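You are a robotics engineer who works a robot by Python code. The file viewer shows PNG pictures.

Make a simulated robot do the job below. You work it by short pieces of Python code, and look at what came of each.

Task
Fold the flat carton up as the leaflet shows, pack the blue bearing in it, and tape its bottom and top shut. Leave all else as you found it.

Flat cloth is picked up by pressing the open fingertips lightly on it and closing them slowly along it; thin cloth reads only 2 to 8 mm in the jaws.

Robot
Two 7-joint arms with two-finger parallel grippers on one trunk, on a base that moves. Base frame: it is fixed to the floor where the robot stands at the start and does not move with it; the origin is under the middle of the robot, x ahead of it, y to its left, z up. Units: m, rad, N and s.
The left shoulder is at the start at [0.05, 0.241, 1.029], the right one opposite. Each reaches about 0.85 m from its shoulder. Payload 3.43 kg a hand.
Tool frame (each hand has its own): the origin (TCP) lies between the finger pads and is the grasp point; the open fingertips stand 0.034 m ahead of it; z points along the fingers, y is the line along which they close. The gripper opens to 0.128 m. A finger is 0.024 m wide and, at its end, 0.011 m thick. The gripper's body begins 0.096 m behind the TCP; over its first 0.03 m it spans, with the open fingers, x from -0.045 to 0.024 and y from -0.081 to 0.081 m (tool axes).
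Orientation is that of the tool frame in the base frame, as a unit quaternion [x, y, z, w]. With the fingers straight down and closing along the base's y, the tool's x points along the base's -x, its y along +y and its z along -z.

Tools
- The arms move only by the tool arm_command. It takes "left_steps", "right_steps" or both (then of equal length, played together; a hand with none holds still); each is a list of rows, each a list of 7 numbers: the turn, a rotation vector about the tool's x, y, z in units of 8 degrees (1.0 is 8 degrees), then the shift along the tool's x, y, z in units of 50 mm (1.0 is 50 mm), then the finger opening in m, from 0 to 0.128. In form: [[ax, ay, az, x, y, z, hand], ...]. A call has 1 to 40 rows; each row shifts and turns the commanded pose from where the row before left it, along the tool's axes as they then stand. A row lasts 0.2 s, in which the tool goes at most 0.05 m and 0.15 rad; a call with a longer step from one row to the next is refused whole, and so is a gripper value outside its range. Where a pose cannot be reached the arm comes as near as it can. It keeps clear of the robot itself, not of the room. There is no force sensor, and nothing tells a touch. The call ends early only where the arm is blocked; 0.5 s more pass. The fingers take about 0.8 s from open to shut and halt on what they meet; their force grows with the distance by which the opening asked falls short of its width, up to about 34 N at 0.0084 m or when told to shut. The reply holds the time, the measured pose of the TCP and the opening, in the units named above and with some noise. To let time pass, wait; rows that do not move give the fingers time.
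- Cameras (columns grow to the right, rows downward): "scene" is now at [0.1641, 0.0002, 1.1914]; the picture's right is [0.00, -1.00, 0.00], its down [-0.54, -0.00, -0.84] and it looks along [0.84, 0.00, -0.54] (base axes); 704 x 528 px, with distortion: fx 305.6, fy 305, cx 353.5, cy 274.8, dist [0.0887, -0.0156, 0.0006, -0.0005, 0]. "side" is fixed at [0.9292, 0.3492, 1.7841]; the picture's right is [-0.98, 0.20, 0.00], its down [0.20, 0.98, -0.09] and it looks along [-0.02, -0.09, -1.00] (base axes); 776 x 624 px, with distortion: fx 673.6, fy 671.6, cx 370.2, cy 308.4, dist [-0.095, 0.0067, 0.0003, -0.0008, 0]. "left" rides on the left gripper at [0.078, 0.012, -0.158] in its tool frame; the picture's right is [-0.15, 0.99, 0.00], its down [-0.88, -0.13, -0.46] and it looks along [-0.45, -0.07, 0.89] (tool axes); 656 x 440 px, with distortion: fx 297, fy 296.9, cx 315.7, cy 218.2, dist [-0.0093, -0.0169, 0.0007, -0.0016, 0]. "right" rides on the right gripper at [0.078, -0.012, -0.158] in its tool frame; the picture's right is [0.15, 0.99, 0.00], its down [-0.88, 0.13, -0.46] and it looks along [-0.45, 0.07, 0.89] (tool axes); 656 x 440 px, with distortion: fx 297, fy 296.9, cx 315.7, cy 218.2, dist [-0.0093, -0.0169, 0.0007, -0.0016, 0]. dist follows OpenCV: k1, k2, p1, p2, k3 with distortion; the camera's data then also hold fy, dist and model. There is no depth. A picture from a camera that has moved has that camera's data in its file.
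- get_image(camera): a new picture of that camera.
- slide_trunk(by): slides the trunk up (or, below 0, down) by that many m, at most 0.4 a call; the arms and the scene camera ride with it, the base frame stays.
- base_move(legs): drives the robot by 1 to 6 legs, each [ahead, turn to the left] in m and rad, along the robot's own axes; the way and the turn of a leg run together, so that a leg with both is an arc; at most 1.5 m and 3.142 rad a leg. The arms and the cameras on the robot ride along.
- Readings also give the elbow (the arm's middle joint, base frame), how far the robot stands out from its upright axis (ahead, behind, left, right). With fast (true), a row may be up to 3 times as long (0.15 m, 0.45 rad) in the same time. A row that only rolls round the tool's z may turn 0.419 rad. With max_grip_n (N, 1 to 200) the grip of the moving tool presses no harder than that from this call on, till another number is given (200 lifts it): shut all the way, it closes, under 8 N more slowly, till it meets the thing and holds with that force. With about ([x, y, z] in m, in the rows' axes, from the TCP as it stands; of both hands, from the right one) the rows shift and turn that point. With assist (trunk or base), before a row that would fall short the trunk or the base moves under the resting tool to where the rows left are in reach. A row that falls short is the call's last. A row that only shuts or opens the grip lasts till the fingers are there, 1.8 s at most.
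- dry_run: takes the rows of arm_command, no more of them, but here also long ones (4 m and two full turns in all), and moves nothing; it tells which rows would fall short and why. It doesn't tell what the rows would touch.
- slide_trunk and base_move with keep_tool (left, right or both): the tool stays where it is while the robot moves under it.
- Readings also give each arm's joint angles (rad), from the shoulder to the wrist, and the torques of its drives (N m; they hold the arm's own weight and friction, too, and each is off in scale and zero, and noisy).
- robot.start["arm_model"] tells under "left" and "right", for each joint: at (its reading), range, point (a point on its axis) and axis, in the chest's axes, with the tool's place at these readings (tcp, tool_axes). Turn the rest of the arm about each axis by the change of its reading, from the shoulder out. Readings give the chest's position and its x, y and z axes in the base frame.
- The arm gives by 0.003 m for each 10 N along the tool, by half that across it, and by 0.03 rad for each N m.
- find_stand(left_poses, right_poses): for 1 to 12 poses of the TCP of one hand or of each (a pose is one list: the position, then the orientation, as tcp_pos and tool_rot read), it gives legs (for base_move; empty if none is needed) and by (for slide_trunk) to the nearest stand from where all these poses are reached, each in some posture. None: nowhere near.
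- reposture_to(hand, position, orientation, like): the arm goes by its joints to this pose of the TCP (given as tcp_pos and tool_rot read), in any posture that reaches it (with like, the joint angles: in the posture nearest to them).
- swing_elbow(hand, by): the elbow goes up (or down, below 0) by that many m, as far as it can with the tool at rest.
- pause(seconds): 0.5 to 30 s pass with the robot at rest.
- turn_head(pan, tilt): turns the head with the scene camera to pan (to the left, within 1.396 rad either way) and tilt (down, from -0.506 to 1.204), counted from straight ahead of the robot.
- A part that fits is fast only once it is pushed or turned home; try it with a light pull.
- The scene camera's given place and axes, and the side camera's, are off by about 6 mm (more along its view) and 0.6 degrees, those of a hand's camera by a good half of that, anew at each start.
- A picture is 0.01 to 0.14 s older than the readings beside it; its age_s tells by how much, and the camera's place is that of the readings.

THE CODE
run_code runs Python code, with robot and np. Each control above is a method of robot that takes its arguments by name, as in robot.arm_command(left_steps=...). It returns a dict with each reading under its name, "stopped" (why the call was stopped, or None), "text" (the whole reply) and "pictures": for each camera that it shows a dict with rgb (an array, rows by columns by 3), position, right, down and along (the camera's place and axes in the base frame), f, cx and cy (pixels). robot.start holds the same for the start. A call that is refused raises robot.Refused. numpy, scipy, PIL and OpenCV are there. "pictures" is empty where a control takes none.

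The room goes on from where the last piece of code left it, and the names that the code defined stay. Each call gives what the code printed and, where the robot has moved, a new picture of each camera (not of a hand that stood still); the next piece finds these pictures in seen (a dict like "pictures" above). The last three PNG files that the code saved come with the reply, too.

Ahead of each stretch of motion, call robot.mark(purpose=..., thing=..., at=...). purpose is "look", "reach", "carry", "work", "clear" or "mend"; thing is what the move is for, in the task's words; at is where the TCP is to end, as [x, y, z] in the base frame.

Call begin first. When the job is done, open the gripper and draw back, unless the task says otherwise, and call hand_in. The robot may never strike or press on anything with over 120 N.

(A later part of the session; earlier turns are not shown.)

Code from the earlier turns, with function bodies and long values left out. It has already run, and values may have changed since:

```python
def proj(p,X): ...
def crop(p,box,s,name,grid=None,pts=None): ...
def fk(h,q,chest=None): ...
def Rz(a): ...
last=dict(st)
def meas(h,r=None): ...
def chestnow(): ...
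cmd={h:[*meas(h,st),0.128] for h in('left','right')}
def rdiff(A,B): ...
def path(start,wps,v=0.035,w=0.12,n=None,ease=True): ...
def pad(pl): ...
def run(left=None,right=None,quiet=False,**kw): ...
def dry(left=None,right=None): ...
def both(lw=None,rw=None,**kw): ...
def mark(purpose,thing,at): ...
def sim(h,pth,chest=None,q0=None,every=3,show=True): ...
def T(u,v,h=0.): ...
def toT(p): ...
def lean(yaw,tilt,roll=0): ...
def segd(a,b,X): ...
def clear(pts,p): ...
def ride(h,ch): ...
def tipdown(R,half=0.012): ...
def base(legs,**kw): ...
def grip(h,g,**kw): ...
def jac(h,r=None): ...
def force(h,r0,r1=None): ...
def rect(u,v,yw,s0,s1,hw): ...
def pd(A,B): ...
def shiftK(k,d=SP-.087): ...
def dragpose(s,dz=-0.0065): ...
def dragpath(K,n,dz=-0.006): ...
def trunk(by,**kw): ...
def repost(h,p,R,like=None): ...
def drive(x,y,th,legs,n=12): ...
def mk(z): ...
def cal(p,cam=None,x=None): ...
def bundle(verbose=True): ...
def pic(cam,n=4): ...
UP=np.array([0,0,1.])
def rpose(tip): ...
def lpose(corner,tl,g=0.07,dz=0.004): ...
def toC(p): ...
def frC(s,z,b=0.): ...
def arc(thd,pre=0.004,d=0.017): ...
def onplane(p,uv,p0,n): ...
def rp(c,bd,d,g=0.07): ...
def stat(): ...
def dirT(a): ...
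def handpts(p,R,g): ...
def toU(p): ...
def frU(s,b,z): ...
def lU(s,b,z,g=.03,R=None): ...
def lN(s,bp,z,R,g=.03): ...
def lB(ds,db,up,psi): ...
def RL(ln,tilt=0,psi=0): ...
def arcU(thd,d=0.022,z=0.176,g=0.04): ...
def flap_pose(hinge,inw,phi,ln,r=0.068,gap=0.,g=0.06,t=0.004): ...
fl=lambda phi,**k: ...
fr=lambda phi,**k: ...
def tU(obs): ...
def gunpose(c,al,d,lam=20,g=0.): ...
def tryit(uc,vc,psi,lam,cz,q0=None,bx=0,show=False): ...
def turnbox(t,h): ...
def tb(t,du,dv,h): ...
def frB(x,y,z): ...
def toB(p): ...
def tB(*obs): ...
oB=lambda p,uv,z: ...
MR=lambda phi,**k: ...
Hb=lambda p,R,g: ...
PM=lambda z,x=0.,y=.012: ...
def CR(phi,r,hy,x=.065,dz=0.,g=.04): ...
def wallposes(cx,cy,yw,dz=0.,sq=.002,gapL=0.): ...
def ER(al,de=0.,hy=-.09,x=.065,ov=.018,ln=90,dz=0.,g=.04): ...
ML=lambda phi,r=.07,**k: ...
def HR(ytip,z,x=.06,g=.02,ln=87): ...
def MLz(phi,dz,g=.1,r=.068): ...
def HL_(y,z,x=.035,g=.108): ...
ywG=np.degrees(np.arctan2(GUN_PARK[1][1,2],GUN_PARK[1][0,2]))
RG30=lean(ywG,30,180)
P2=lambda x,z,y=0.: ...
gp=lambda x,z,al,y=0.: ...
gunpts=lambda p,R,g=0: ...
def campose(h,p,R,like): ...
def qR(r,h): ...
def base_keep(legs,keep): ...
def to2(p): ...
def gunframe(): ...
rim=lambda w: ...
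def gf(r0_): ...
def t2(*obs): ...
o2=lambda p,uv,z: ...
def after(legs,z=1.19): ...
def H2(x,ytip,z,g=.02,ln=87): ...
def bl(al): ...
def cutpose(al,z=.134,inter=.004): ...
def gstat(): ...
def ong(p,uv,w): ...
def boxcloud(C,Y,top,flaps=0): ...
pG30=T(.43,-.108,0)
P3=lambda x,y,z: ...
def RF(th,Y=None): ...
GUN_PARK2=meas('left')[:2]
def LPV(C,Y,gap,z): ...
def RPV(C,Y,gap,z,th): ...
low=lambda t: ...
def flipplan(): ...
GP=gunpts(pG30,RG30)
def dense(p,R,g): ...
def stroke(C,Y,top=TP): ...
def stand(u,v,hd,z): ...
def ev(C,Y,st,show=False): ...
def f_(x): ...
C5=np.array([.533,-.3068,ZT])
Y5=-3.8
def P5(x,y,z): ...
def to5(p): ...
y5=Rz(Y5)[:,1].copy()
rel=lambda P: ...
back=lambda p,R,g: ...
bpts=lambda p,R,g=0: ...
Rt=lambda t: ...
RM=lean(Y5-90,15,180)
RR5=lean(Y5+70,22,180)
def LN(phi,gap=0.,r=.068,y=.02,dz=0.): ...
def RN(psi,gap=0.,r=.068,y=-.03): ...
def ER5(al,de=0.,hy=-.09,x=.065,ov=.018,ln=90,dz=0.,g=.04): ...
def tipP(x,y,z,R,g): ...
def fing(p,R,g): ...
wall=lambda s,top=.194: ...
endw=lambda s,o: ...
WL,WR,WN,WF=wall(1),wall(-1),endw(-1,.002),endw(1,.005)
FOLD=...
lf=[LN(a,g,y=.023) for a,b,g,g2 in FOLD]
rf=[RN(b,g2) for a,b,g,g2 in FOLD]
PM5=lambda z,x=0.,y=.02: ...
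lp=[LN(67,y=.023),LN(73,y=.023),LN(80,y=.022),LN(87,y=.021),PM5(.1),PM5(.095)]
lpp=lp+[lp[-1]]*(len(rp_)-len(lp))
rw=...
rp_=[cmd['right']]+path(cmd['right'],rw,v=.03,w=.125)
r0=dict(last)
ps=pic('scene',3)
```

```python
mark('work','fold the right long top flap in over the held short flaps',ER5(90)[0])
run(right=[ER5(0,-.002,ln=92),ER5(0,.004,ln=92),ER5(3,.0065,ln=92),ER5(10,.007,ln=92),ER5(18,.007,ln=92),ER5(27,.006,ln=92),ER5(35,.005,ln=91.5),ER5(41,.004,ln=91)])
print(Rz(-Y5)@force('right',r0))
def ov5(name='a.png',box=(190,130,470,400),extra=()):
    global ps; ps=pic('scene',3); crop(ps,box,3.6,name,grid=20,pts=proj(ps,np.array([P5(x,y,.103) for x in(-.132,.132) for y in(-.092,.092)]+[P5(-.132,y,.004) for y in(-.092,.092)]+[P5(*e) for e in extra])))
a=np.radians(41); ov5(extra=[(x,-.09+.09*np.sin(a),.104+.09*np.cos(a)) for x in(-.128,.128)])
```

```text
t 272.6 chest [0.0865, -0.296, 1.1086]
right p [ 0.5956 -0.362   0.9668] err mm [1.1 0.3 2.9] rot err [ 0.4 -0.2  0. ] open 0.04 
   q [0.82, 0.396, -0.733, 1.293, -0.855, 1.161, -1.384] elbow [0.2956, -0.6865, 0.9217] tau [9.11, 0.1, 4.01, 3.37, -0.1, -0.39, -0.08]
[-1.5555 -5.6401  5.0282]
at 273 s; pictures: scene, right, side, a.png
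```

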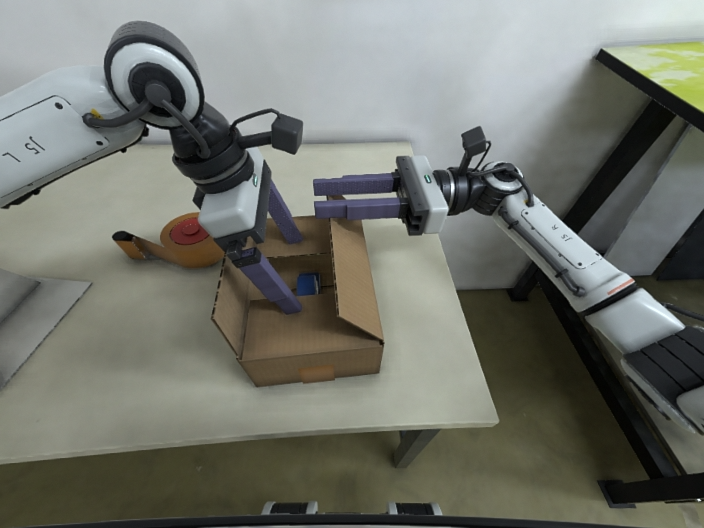

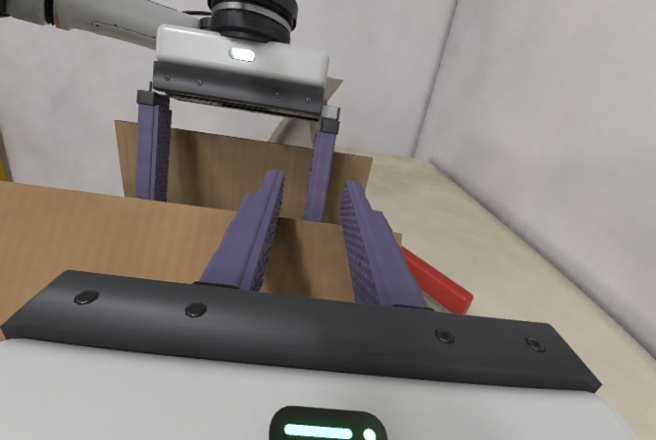

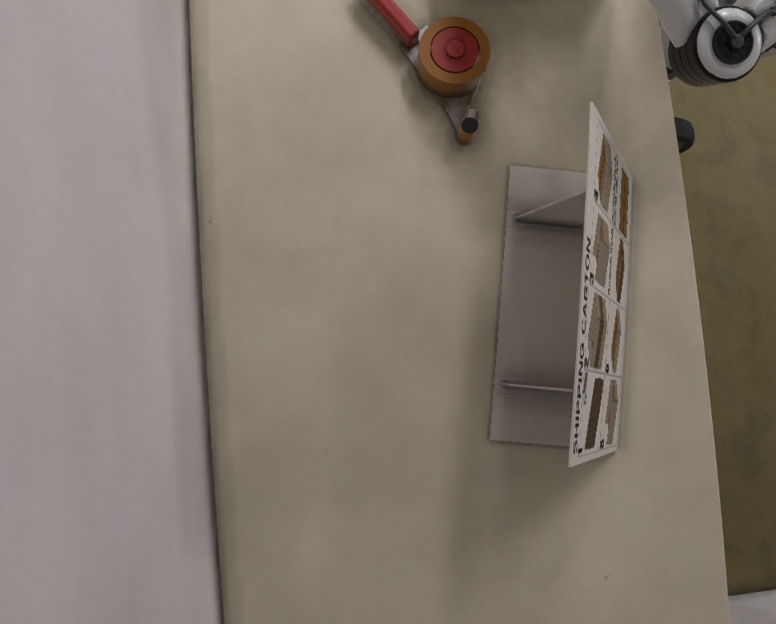

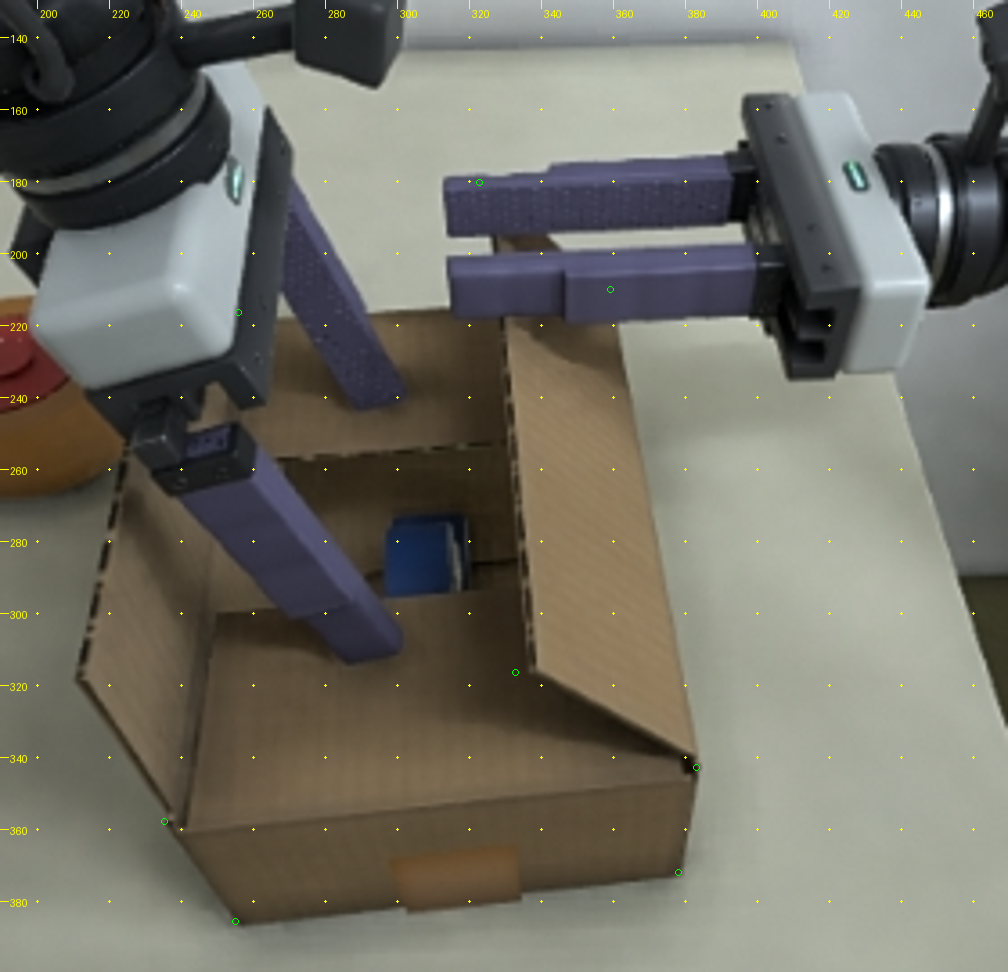

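```python
ML5=lambda phi,r=.07,**k: flap_pose(P5(.035,.0905,.105),-y5,phi,30,g=.1,r=r,**k)
rp_=[ER5(47,.0035,ln=90.5),ER5(53,.003,ln=90),ER5(58,.003,ln=89.5),ER5(62,.0025,ln=89),ER5(66,.002,ln=89),ER5(71,.002,ln=88.5),ER5(77,.0015,ln=88),ER5(83,.001,ln=87.5),ER5(89,.001,ln=87),ER5(90,.001,ln=87,dz=-.005)]
up=path(cmd['left'],[PM5(.161,x=.002,y=.038),[P5(.007,.062,.248),lean(Y5-90,19,180),.115],[P5(.02,.122,.249),lean(Y5-90,26,180),.104],[P5(.03,.138,.226),lean(Y5-90,30,180),.1],ML5(0,gap=.008)],v=.028)
lp=[cmd['left']]*2+up
for a,b in zip(lp,rp_+[rp_[-1]]*20):
    A=fing(*a);B=fing(*b); print(np.round(to5(a[0]),3),'hands %.3f'%pd(A,B),'wl %.3f'%(pd(A,WL)))
assert dry(left=lp,right=rp_)
run(left=lp,right=rp_)
print(Rz(-Y5)@force('right',r0))
cn=lambda h: (lambda p,R: np.round(to5(p+R[:,2]*.034-R[:,0]*.012),4))(*meas(h))
print('right corner',cn('right'))
ov5(extra=[(x,0,.106) for x in(-.128,.128)])
```

```text
[0.    0.029 0.13 ] hands 0.034 wl 0.019
[0.    0.029 0.13 ] hands 0.026 wl 0.019
[0.    0.032 0.139] hands 0.020 wl 0.028
[0.001 0.038 0.162] hands 0.018 wl 0.030
[0.002 0.046 0.189] hands 0.018 wl 0.030
[0.003 0.052 0.221] hands 0.037 wl 0.032
[0.006 0.06  0.247] hands 0.071 wl 0.034
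[0.011 0.081 0.249] hands 0.088 wl 0.020
[0.017 0.113 0.249] hands 0.113 wl 0.024
[0.026 0.134 0.238] hands 0.123 wl 0.024
[0.033 0.136 0.216] hands 0.110 wl 0.018
[0.035 0.131 0.206] hands 0.100 wl 0.013
dry 12 rows: every row is in reach
t 276.5 chest [0.0857, -0.295, 1.1114]
left p [ 0.578  -0.1796  0.9872] err mm [ 1.4 -1.1 -0.5] rot err [ 0.1  0.1 -0. ] open 0.1005 
   q [1.276, 0.958, -0.916, 1.772, -1.323, 1.595, -0.648] elbow [0.3997, 0.1404, 1.0662] tau [8.57, 2.37, 6.02, 0.18, 0.43, -0.35, -0.06]
right p [ 0.5966 -0.3251  0.8989] err mm [-0.2  2.3  3.1] rot err [ 0.5 -0.1  0.1] open 0.04 
   q [0.778, 0.304, -0.801, 1.176, -0.927, 1.14, -1.497] elbow [0.2978, -0.6588, 0.9096] tau [8.64, 0.63, 4.69, 4.29, 0.31, 0.11, -0.06]
[ 1.6015 -2.9344  3.7496]
right corner [0.0646 0.0194 0.1039]
at 277 s; pictures: scene, right, left, side, a.png
```

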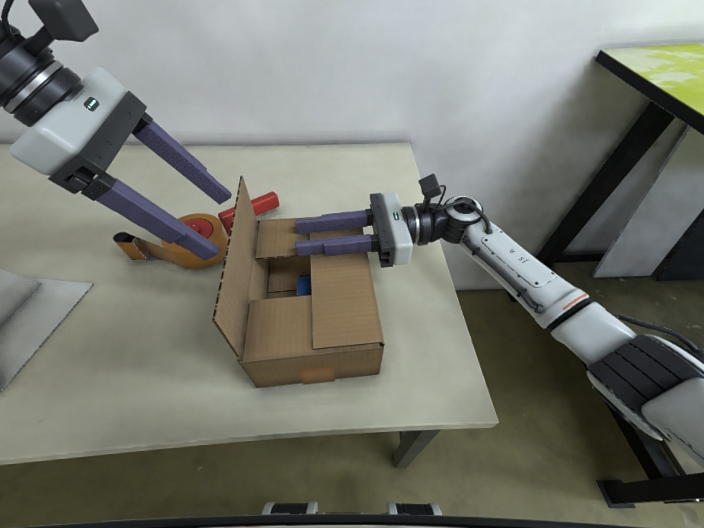

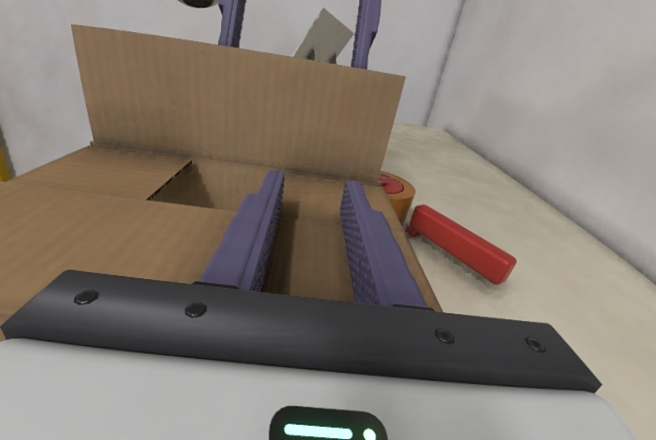

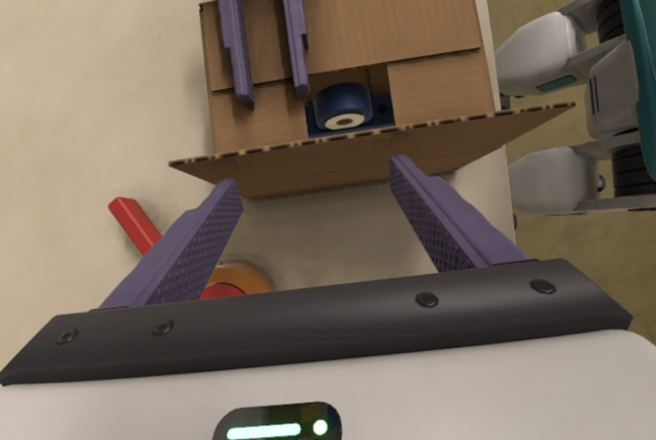

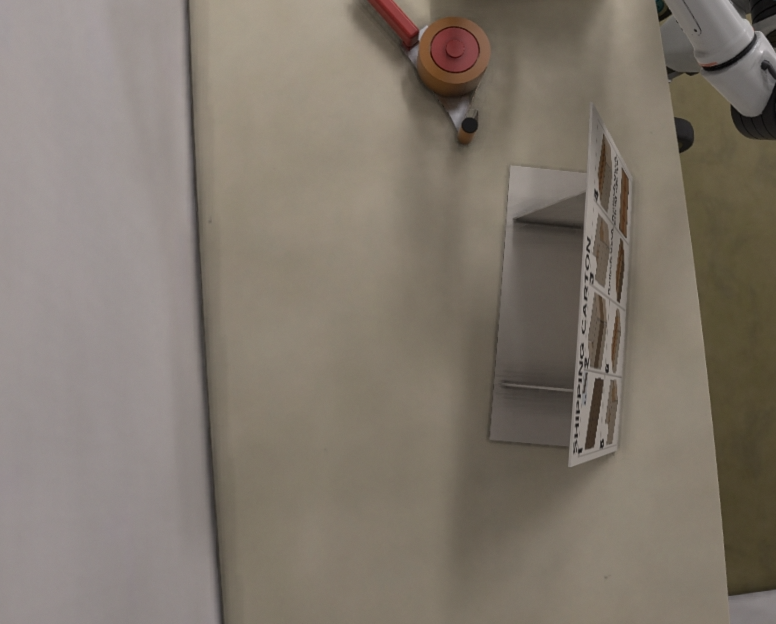

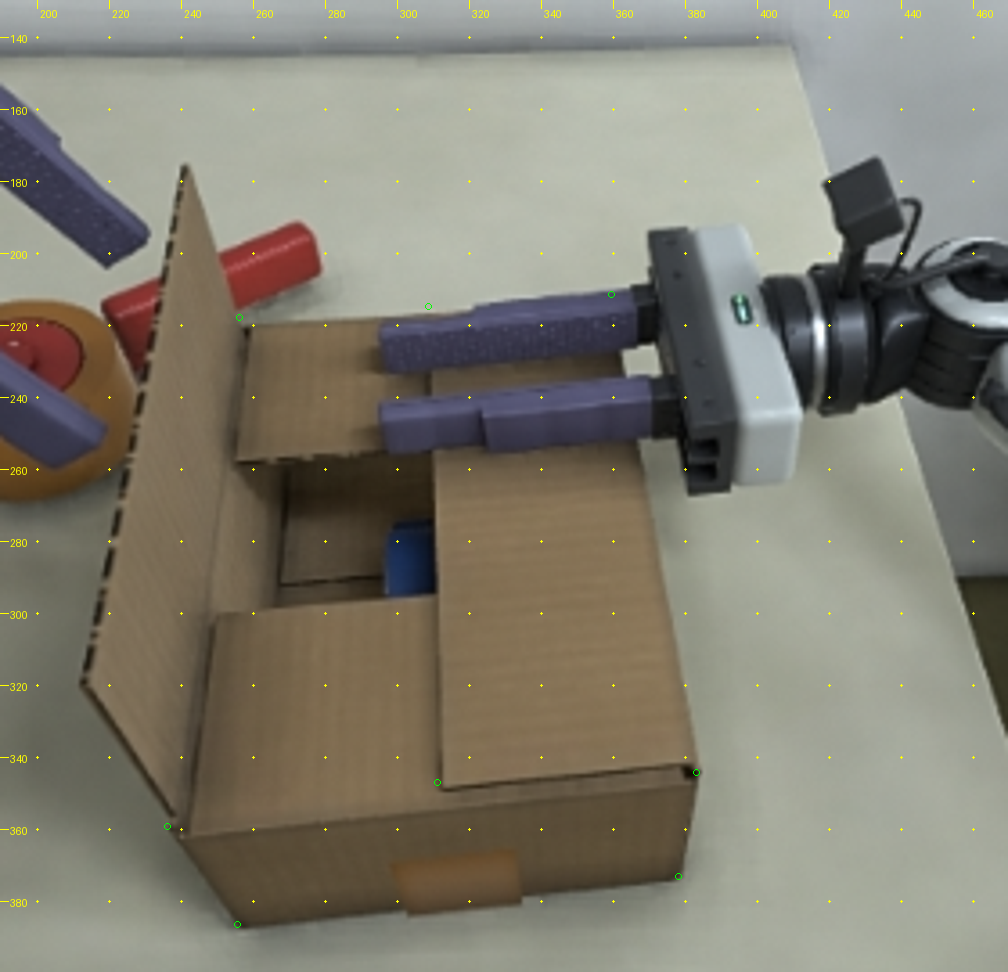

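```python
mark("work","fold the left long top flap in",ML5(90)[0])
r0=dict(last)
lp=[ML5(0,gap=.008),ML5(0,gap=.004),ML5(2),ML5(10,r=.0695),ML5(20,r=.069),ML5(31,r=.0685),ML5(42,r=.068),ML5(52,r=.068),ML5(60,r=.068),ML5(64,r=.068)][1:]
run(left=lp,right=[ER5(90,.001,ln=87,dz=-.008),ER5(90,.001,ln=87,dz=-.0105)])
print(Rz(-Y5)@force('left',r0),Rz(-Y5)@force('right',r0)); print('right corner',cn('right'),'left',cn('left'))
a=np.radians(64); ov5(extra=[(x,0,.106) for x in(-.128,.128)]+[(x,.09-.09*np.sin(a),.104+.09*np.cos(a)) for x in(-.128,.128)])
```

```text
t 278.7 chest [0.0865, -0.2949, 1.1111]
left p [ 0.5722 -0.2586  0.9538] err mm [1.  1.1 2. ] rot err [-0.  -0.1  0.3] open 0.1005 
   q [1.255, 0.778, -1.0, 1.791, -1.466, 1.494, -0.501] elbow [0.4338, 0.0975, 1.0498] tau [7.63, -0.42, 5.26, 1.03, 1.03, -0.83, -0.1]
right p [ 0.5979 -0.3258  0.8964] err mm [1.1 1.6 6.1] rot err [ 0.8 -0.1  0.3] open 0.04 
   q [0.777, 0.3, -0.799, 1.164, -0.923, 1.147, -1.508] elbow [0.2988, -0.654, 0.9062] tau [6.72, 2.19, 2.23, 1.56, -1.94, -0.24, -0.1]
[1.2322 5.1876 2.2202] [-2.6597 -1.2469  8.5972]
right corner [0.0659 0.0189 0.1016] left [0.036  0.0441 0.1369]
at 279 s; pictures: scene, left, side, a.png
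```

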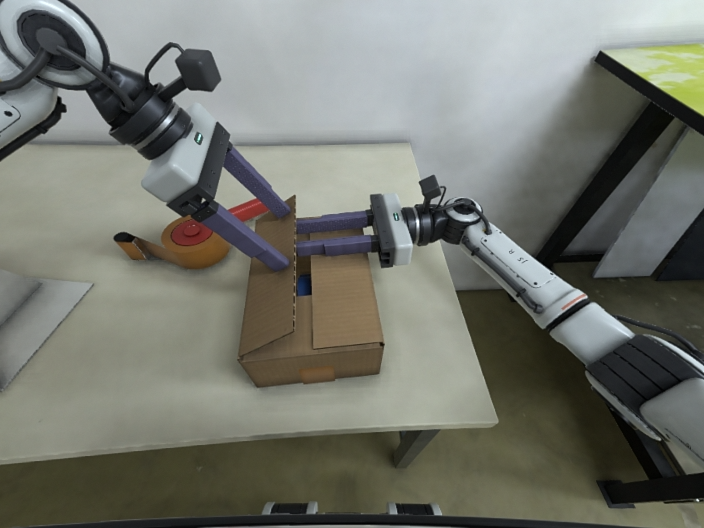

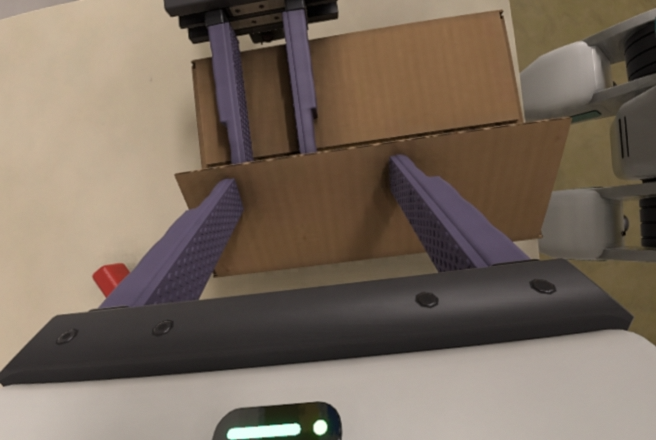

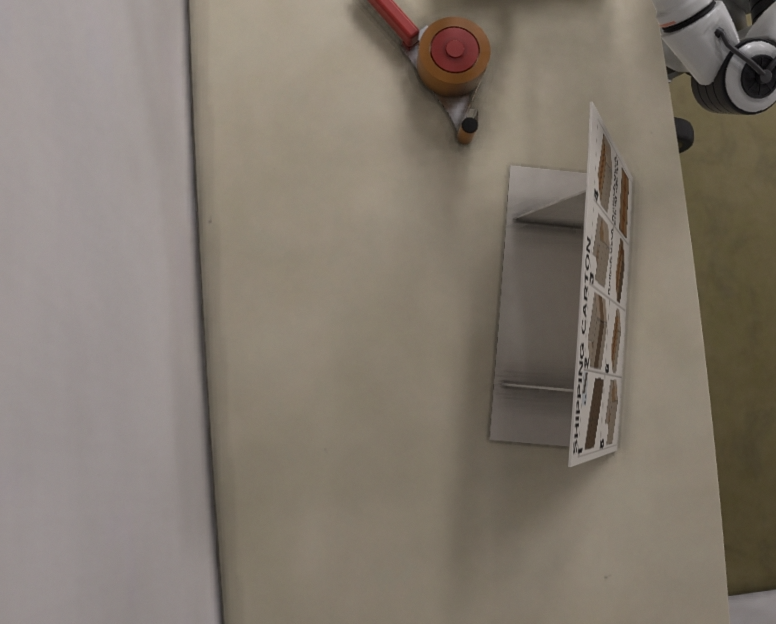

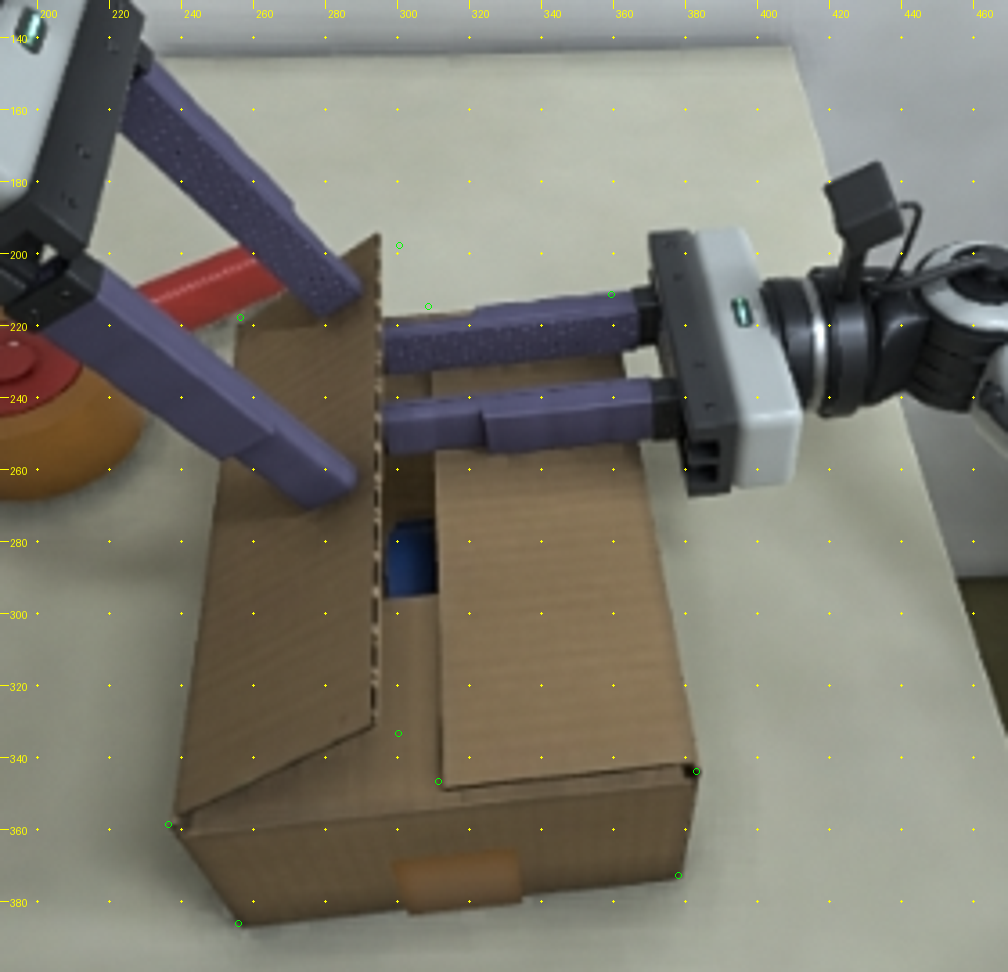

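```python
def HR5(ytip,z,x=.06,g=.02,ln=87):
    R=lean(Y5+90,ln,180); return [P5(x,ytip,z)+R[:,0]*.012-R[:,2]*.034,R,g]
RL5=lean(Y5-90,30,180)
def HL5(y,z,x=.035,g=.1): return [P5(x,y,z)+RL5[:,0]*.012-RL5[:,2]*.034,RL5,g]
p,R,_=cmd['left']; print(to5(p+R[:,2]*.034-R[:,0]*.012))
rp_=[HR5(.0175,.102,.065,.04),HR5(.013,.1055,.064,.036),HR5(.002,.106,.062,.028),HR5(-.010,.106,.06,.02),HR5(-.019,.105,.058),HR5(-.022,.103,.057)]
lp=[HL5(.0425,.133),HL5(.0415,.131),HL5(.0415,.131),HL5(.041,.130),HL5(.04,.127),HL5(.039,.124)]
run(left=lp,right=rp_)
print(Rz(-Y5)@force('left',r0),Rz(-Y5)@force('right',r0)); print('right corner',cn('right'),'left',cn('left'))
ov5(extra=[(x,0,.106) for x in(-.128,.128)])
```

```text
[0.035  0.0429 0.1349]
t 280.2 chest [0.0857, -0.2961, 1.112]
left p [ 0.5727 -0.2644  0.9448] err mm [ 1.8 -0.8  3.9] rot err [-0.4 -0.1 -0. ] open 0.1005 
   q [1.236, 0.771, -1.009, 1.791, -1.48, 1.471, -0.506] elbow [0.4329, 0.0968, 1.046] tau [6.11, 2.35, 2.85, 0.96, 0.06, 0.38, -0.1]
right p [ 0.5859 -0.3647  0.9015] err mm [-0.3  1.1  3.2] rot err [ 0.4 -0.2  0.1] open 0.0203 
   q [0.754, 0.396, -0.768, 1.232, -0.899, 1.185, -1.492] elbow [0.2815, -0.6804, 0.9114] tau [8.29, 0.78, 4.93, 3.41, 0.25, 0.03, -0.15]
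[0.6166 0.3612 6.8203] [-0.5217  0.515   0.5316]
right corner [ 0.0566 -0.0208  0.1065] left [0.0369 0.0381 0.1279]
at 280 s; pictures: scene, right, left, side, a.png
```

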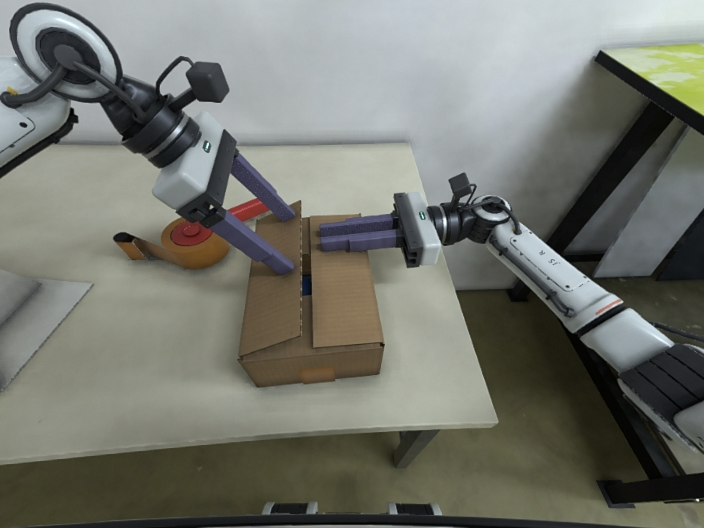

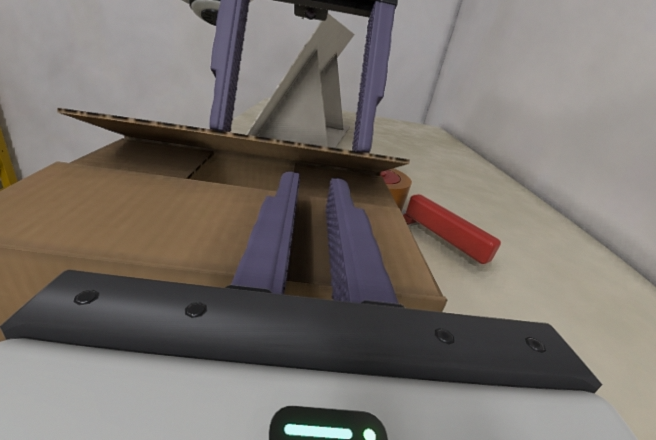

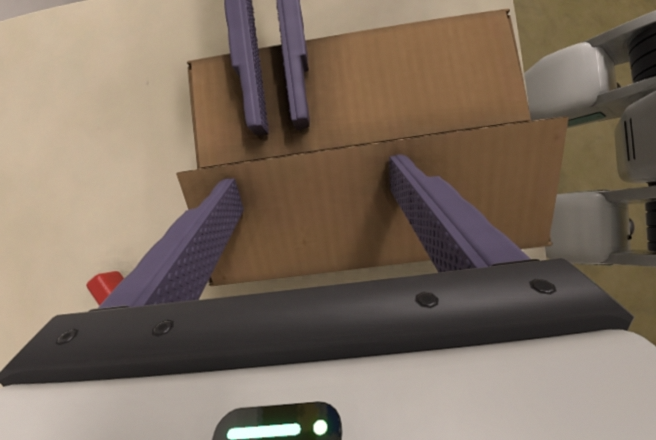

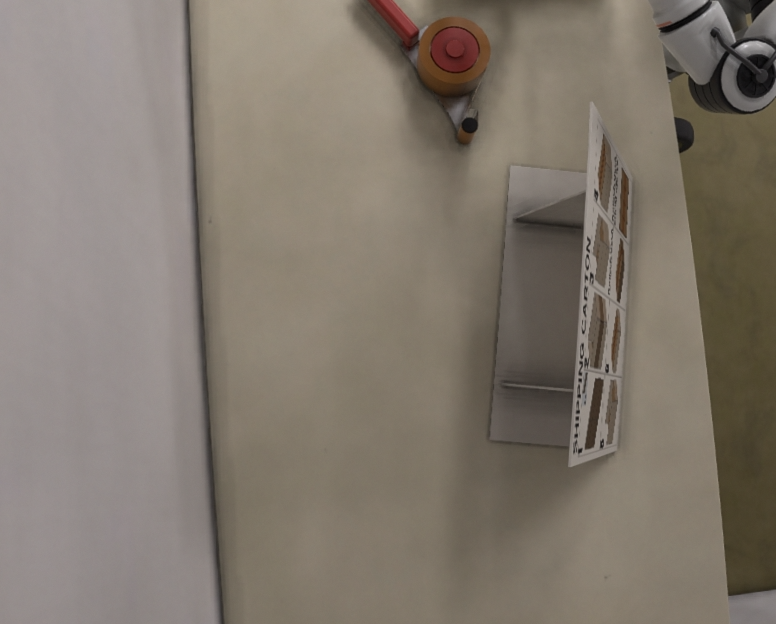

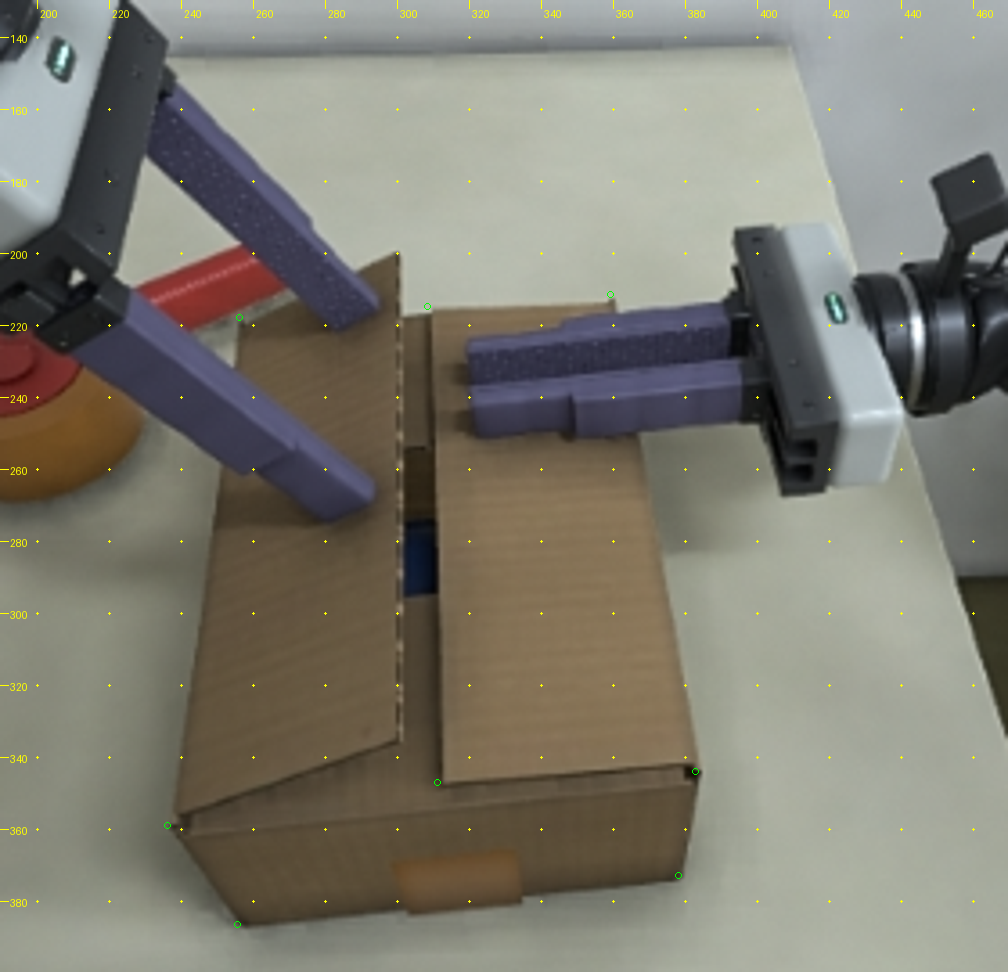

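```python
lp=[HL5(.0375,.117),HL5(.036,.108),HL5(.0355,.1),HL5(.0355,.095),HL5(.0355,.093)]
rp_=[HR5(-.022,.101,.057),HR5(-.022,.099,.057)]
run(left=lp,right=rp_)
print(Rz(-Y5)@force('left',r0),Rz(-Y5)@force('right',r0)); print('right corner',cn('right'),'left',cn('left'))
ov5(extra=[(x,0,.106) for x in(-.128,.128)])
```

```text
t 281.3 chest [0.0861, -0.2962, 1.1136]
left p [ 0.5729 -0.27    0.9194] err mm [ 2.2 -2.9  9.5] rot err [-0.9 -0.1 -0. ] open 0.1001 
   q [1.183, 0.771, -1.028, 1.794, -1.515, 1.417, -0.529] elbow [0.4325, 0.0966, 1.0332] tau [3.74, 4.03, 0.04, -0.95, -1.83, 1.23, -0.2]
right p [ 0.5868 -0.3667  0.897 ] err mm [ 0.6 -0.9  2.7] rot err [ 0.5 -0.2 -0.1] open 0.0202 
   q [0.749, 0.391, -0.766, 1.22, -0.897, 1.19, -1.504] elbow [0.284, -0.6825, 0.9075] tau [8.16, 1.02, 3.92, 3.99, -0.04, 0.29, -0.07]
[-4.0948 -1.7852 15.4885] [0.6033 0.2527 1.465 ]
right corner [ 0.0578 -0.0228  0.102 ] left [0.0375 0.0322 0.1026]
at 281 s; pictures: scene, right, left, side, a.png
```

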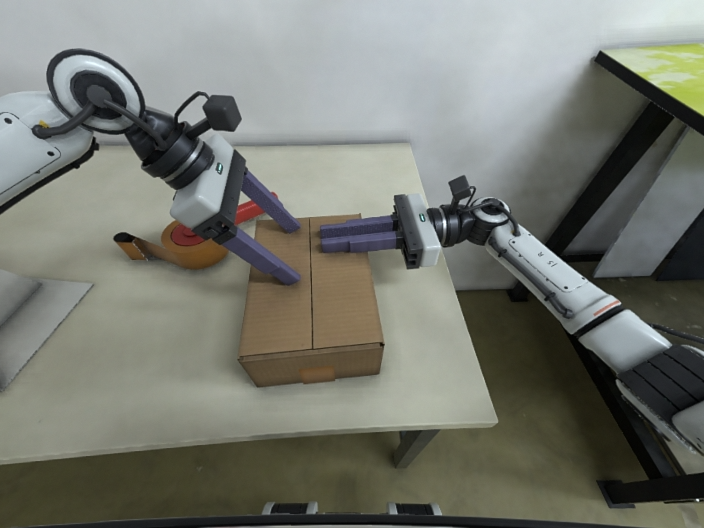

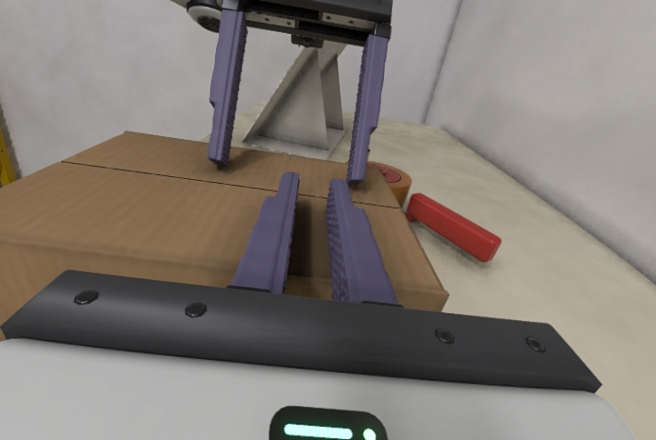

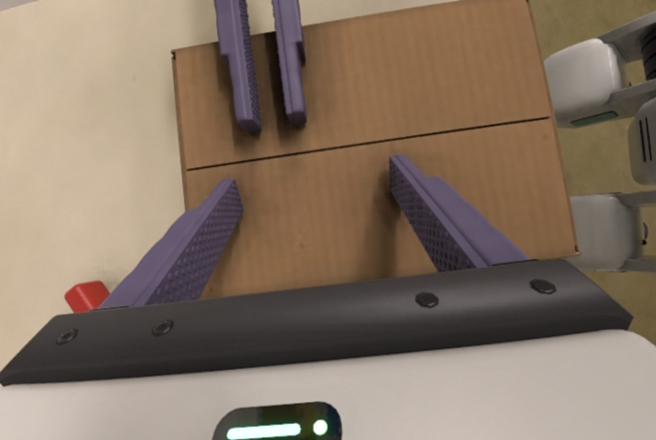

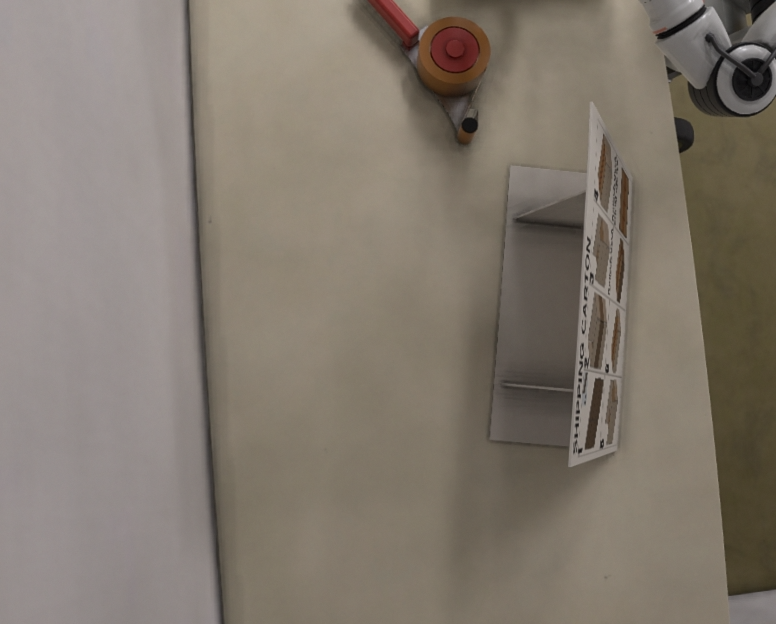

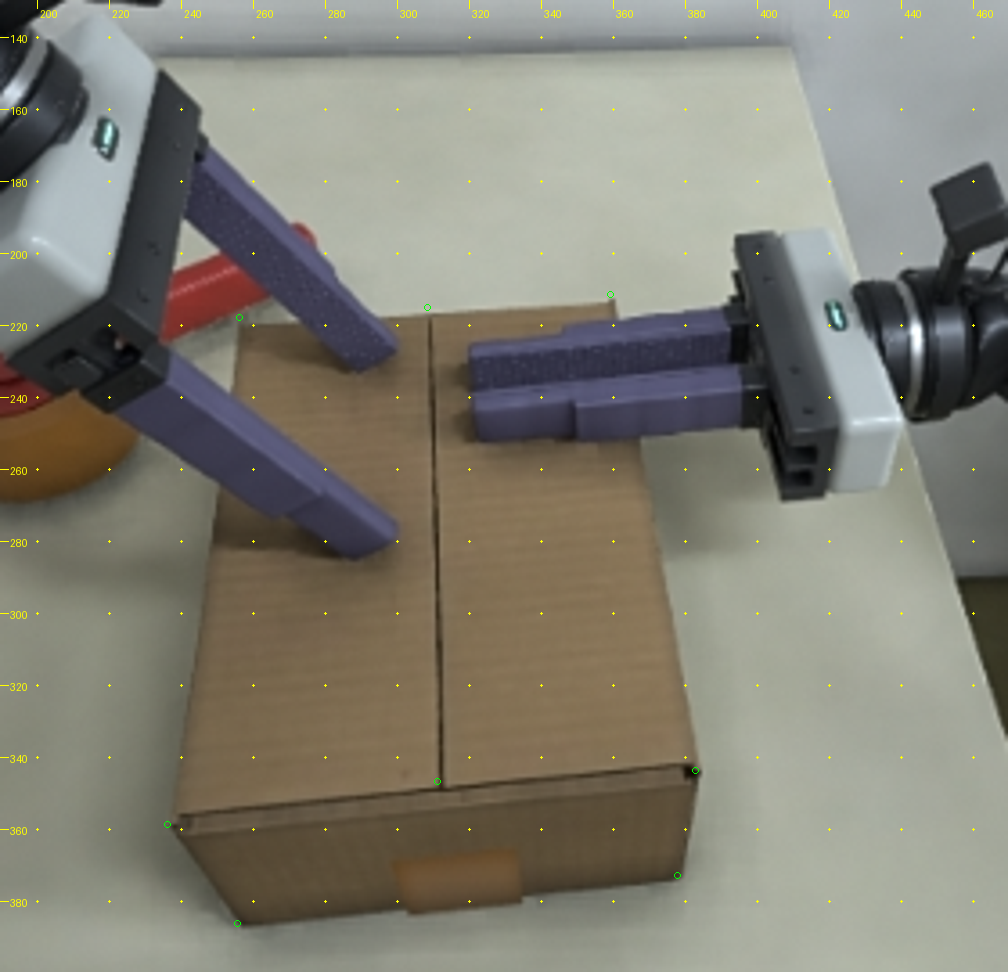

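```python
mark("work","hold both long top flaps down across the seam",HR5(.019,.093,.053)[0])
rp_=[HR5(-.021,.1035,.056),HR5(-.012,.1045,.054),HR5(0,.1045,.053),HR5(.011,.1045,.053),HR5(.018,.103,.053),HR5(.019,.098,.053),HR5(.019,.093,.053)]
run(right=rp_)
print(Rz(-Y5)@force('right',r0),'right corner',cn('right'))
pGp,RGp=GUN_PARK2; print(pGp-pG30,np.degrees(rdiff(RGp,RG30)))
p0=cmd['left'][0]
lw=[[p0+UP*.04+y5*.01,None,None],[P5(.11,.135,.17),lean(Y5-76,30,180),.07],[pG30-RG30[:,2]*.11,RG30,.048],[pG30-RG30[:,2]*.07,RG30,.048]]
lp=path(cmd['left'],lw,v=.033)
BXC=boxcloud(C5,Y5,.104)
print([round(float(pd(fing(*x),BXC)),3) for x in lp],[round(float(pd(fing(*x),GP)),3) for x in lp])
o=sim('left',lp+[[pG30,RG30,0]],every=4); print([float(clear(x[1],y[0])) for x,y in zip(o,lp+[[pG30]])])
dry(left=lp+[[pG30,RG30,.048]])
```

```text
t 282.9 chest [0.086, -0.2975, 1.1117]
right p [ 0.5842 -0.3264  0.8977] err mm [-0.7 -1.8  9.4] rot err [ 0.8 -0.4  0.2] open 0.0202 
   q [0.747, 0.328, -0.799, 1.236, -0.932, 1.121, -1.491] elbow [0.289, -0.6616, 0.9011] tau [5.48, -0.03, 0.08, 1.25, -3.03, -0.48, -0.18]
[-4.5335 -8.3837 13.0634] right corner [0.0524 0.0173 0.1029]
[-0.0012 -0.0031  0.0003] [0.1222 0.2342 0.3541]
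[0.004, 0.027, 0.028, 0.029, 0.03, 0.039, 0.048, 0.061, 0.082, 0.097, 0.094, 0.089] [0.151, 0.159, 0.144, 0.118, 0.096, 0.081, 0.073, 0.066, 0.057, 0.045, 0.022, 0.014]
0 [ 1.19  0.78 -1.02  1.8  -1.51  1.44 -0.52] err 0.000 0.00 elbow [0.43 0.1  1.04] wrist [ 0.58 -0.15  1.13]
4 [ 1.24  0.88 -0.97  1.66 -1.48  1.48 -0.55] err 0.000 0.00 elbow [0.42 0.12 1.06] wrist [ 0.62 -0.08  1.16]
8 [ 1.28  0.84 -0.98  1.25 -1.56  1.43 -0.64] err 0.000 0.00 elbow [0.43 0.11 1.06] wrist [ 0.69 -0.01  1.14]
12 [ 1.17  0.64 -1.05  1.01 -1.66  1.21 -0.69] err 0.000 0.00 elbow [0.45 0.06 1.02] wrist [ 0.72 -0.06  1.03]
[0.153, 0.156, 0.157, 0.151, 0.139, 0.127, 0.115, 0.1, 0.088, 0.081, 0.078, 0.079, 0.098]
dry 13 rows: every row is in reach
at 283 s; pictures: scene, right, side
```

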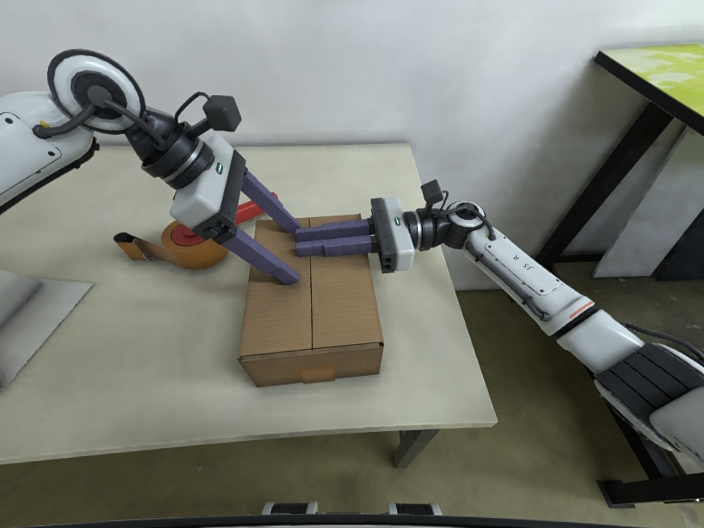

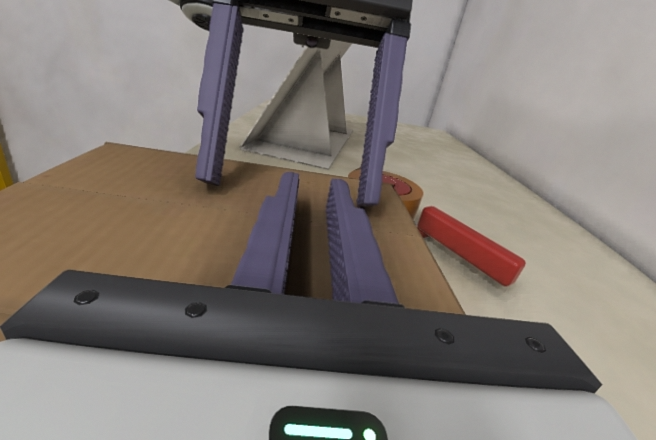

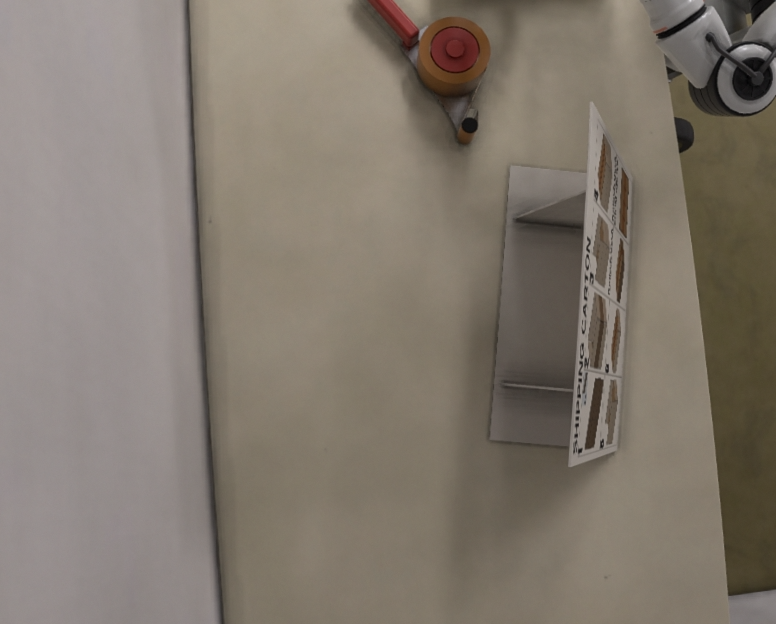

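```python
pG31=pGp.copy(); pG31[2]=pG30[2]
lw=[[p0+UP*.04+y5*.01,None,None],[P5(.11,.135,.17),lean(Y5-76,30,180),.07],[pG31-RG30[:,2]*.115,RG30,.048],[pG31-RG30[:,2]*.075,RG30,.048]]
lp=path(cmd['left'],lw,v=.033)
mark("reach","handle of the tape gun",pG31)
run(left=lp)
q=np.array(last['left_joint angles']); pts=fk('left',q,chestnow())[2]; print('leaflet',clear(pts,meas('left')[0]),'right corner',cn('right'))
ps=pic('scene'); pl_=pic('left'); pS=pic('side')
pts=[proj(pl_,pG31+UP*.012+Rz(ywG)@np.array([a,b,0])) for a in(-.025,0,.05,.1) for b in(-.011,.011)]
crop(pl_,(0,0,656,440),1.8,'l.png',grid=40,pts=pts); crop(ps,(0,60,450,420),2.6,'s.png',grid=20)
```

```text
t 285.7 chest [0.086, -0.2964, 1.1122]
left p [ 0.7595 -0.1304  0.8904] err mm [-0.6 -1.2 -0.2] rot err [-0.1  0.1 -0.4] open 0.0483 
   q [1.232, 0.759, -1.002, 1.161, -1.627, 1.339, -0.627] elbow [0.4338, 0.0917, 1.0449] tau [10.06, 3.78, 5.53, 2.0, 0.37, -0.5, -0.02]
leaflet 0.081 right corner [0.0541 0.0193 0.102 ]
Traceback (most recent call last):
  File "code169", line 9, in <module>
    crop(pl_,(0,0,656,440),1.8,'l.png',grid=40,pts=pts); crop(ps,(0,60,450,420),2.6,'s.png',grid=20)
    ~~~~^^^^^^^^^^^^^^^^^^^^^^^^^^^^^^^^^^^^^^^^^^^^^^^
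  File "code2", line 37, in crop
    X=(q[0]+.5-box[0])*s;Y=(q[1]+.5-box[1])*s; d.ellipse([X-3,Y-3,X+3,Y+3],outline=(0,255,0))
                            ~^^^
IndexError: index 1 is out of bounds for axis 0 with size 1
at 286 s; pictures: scene, left, side
```

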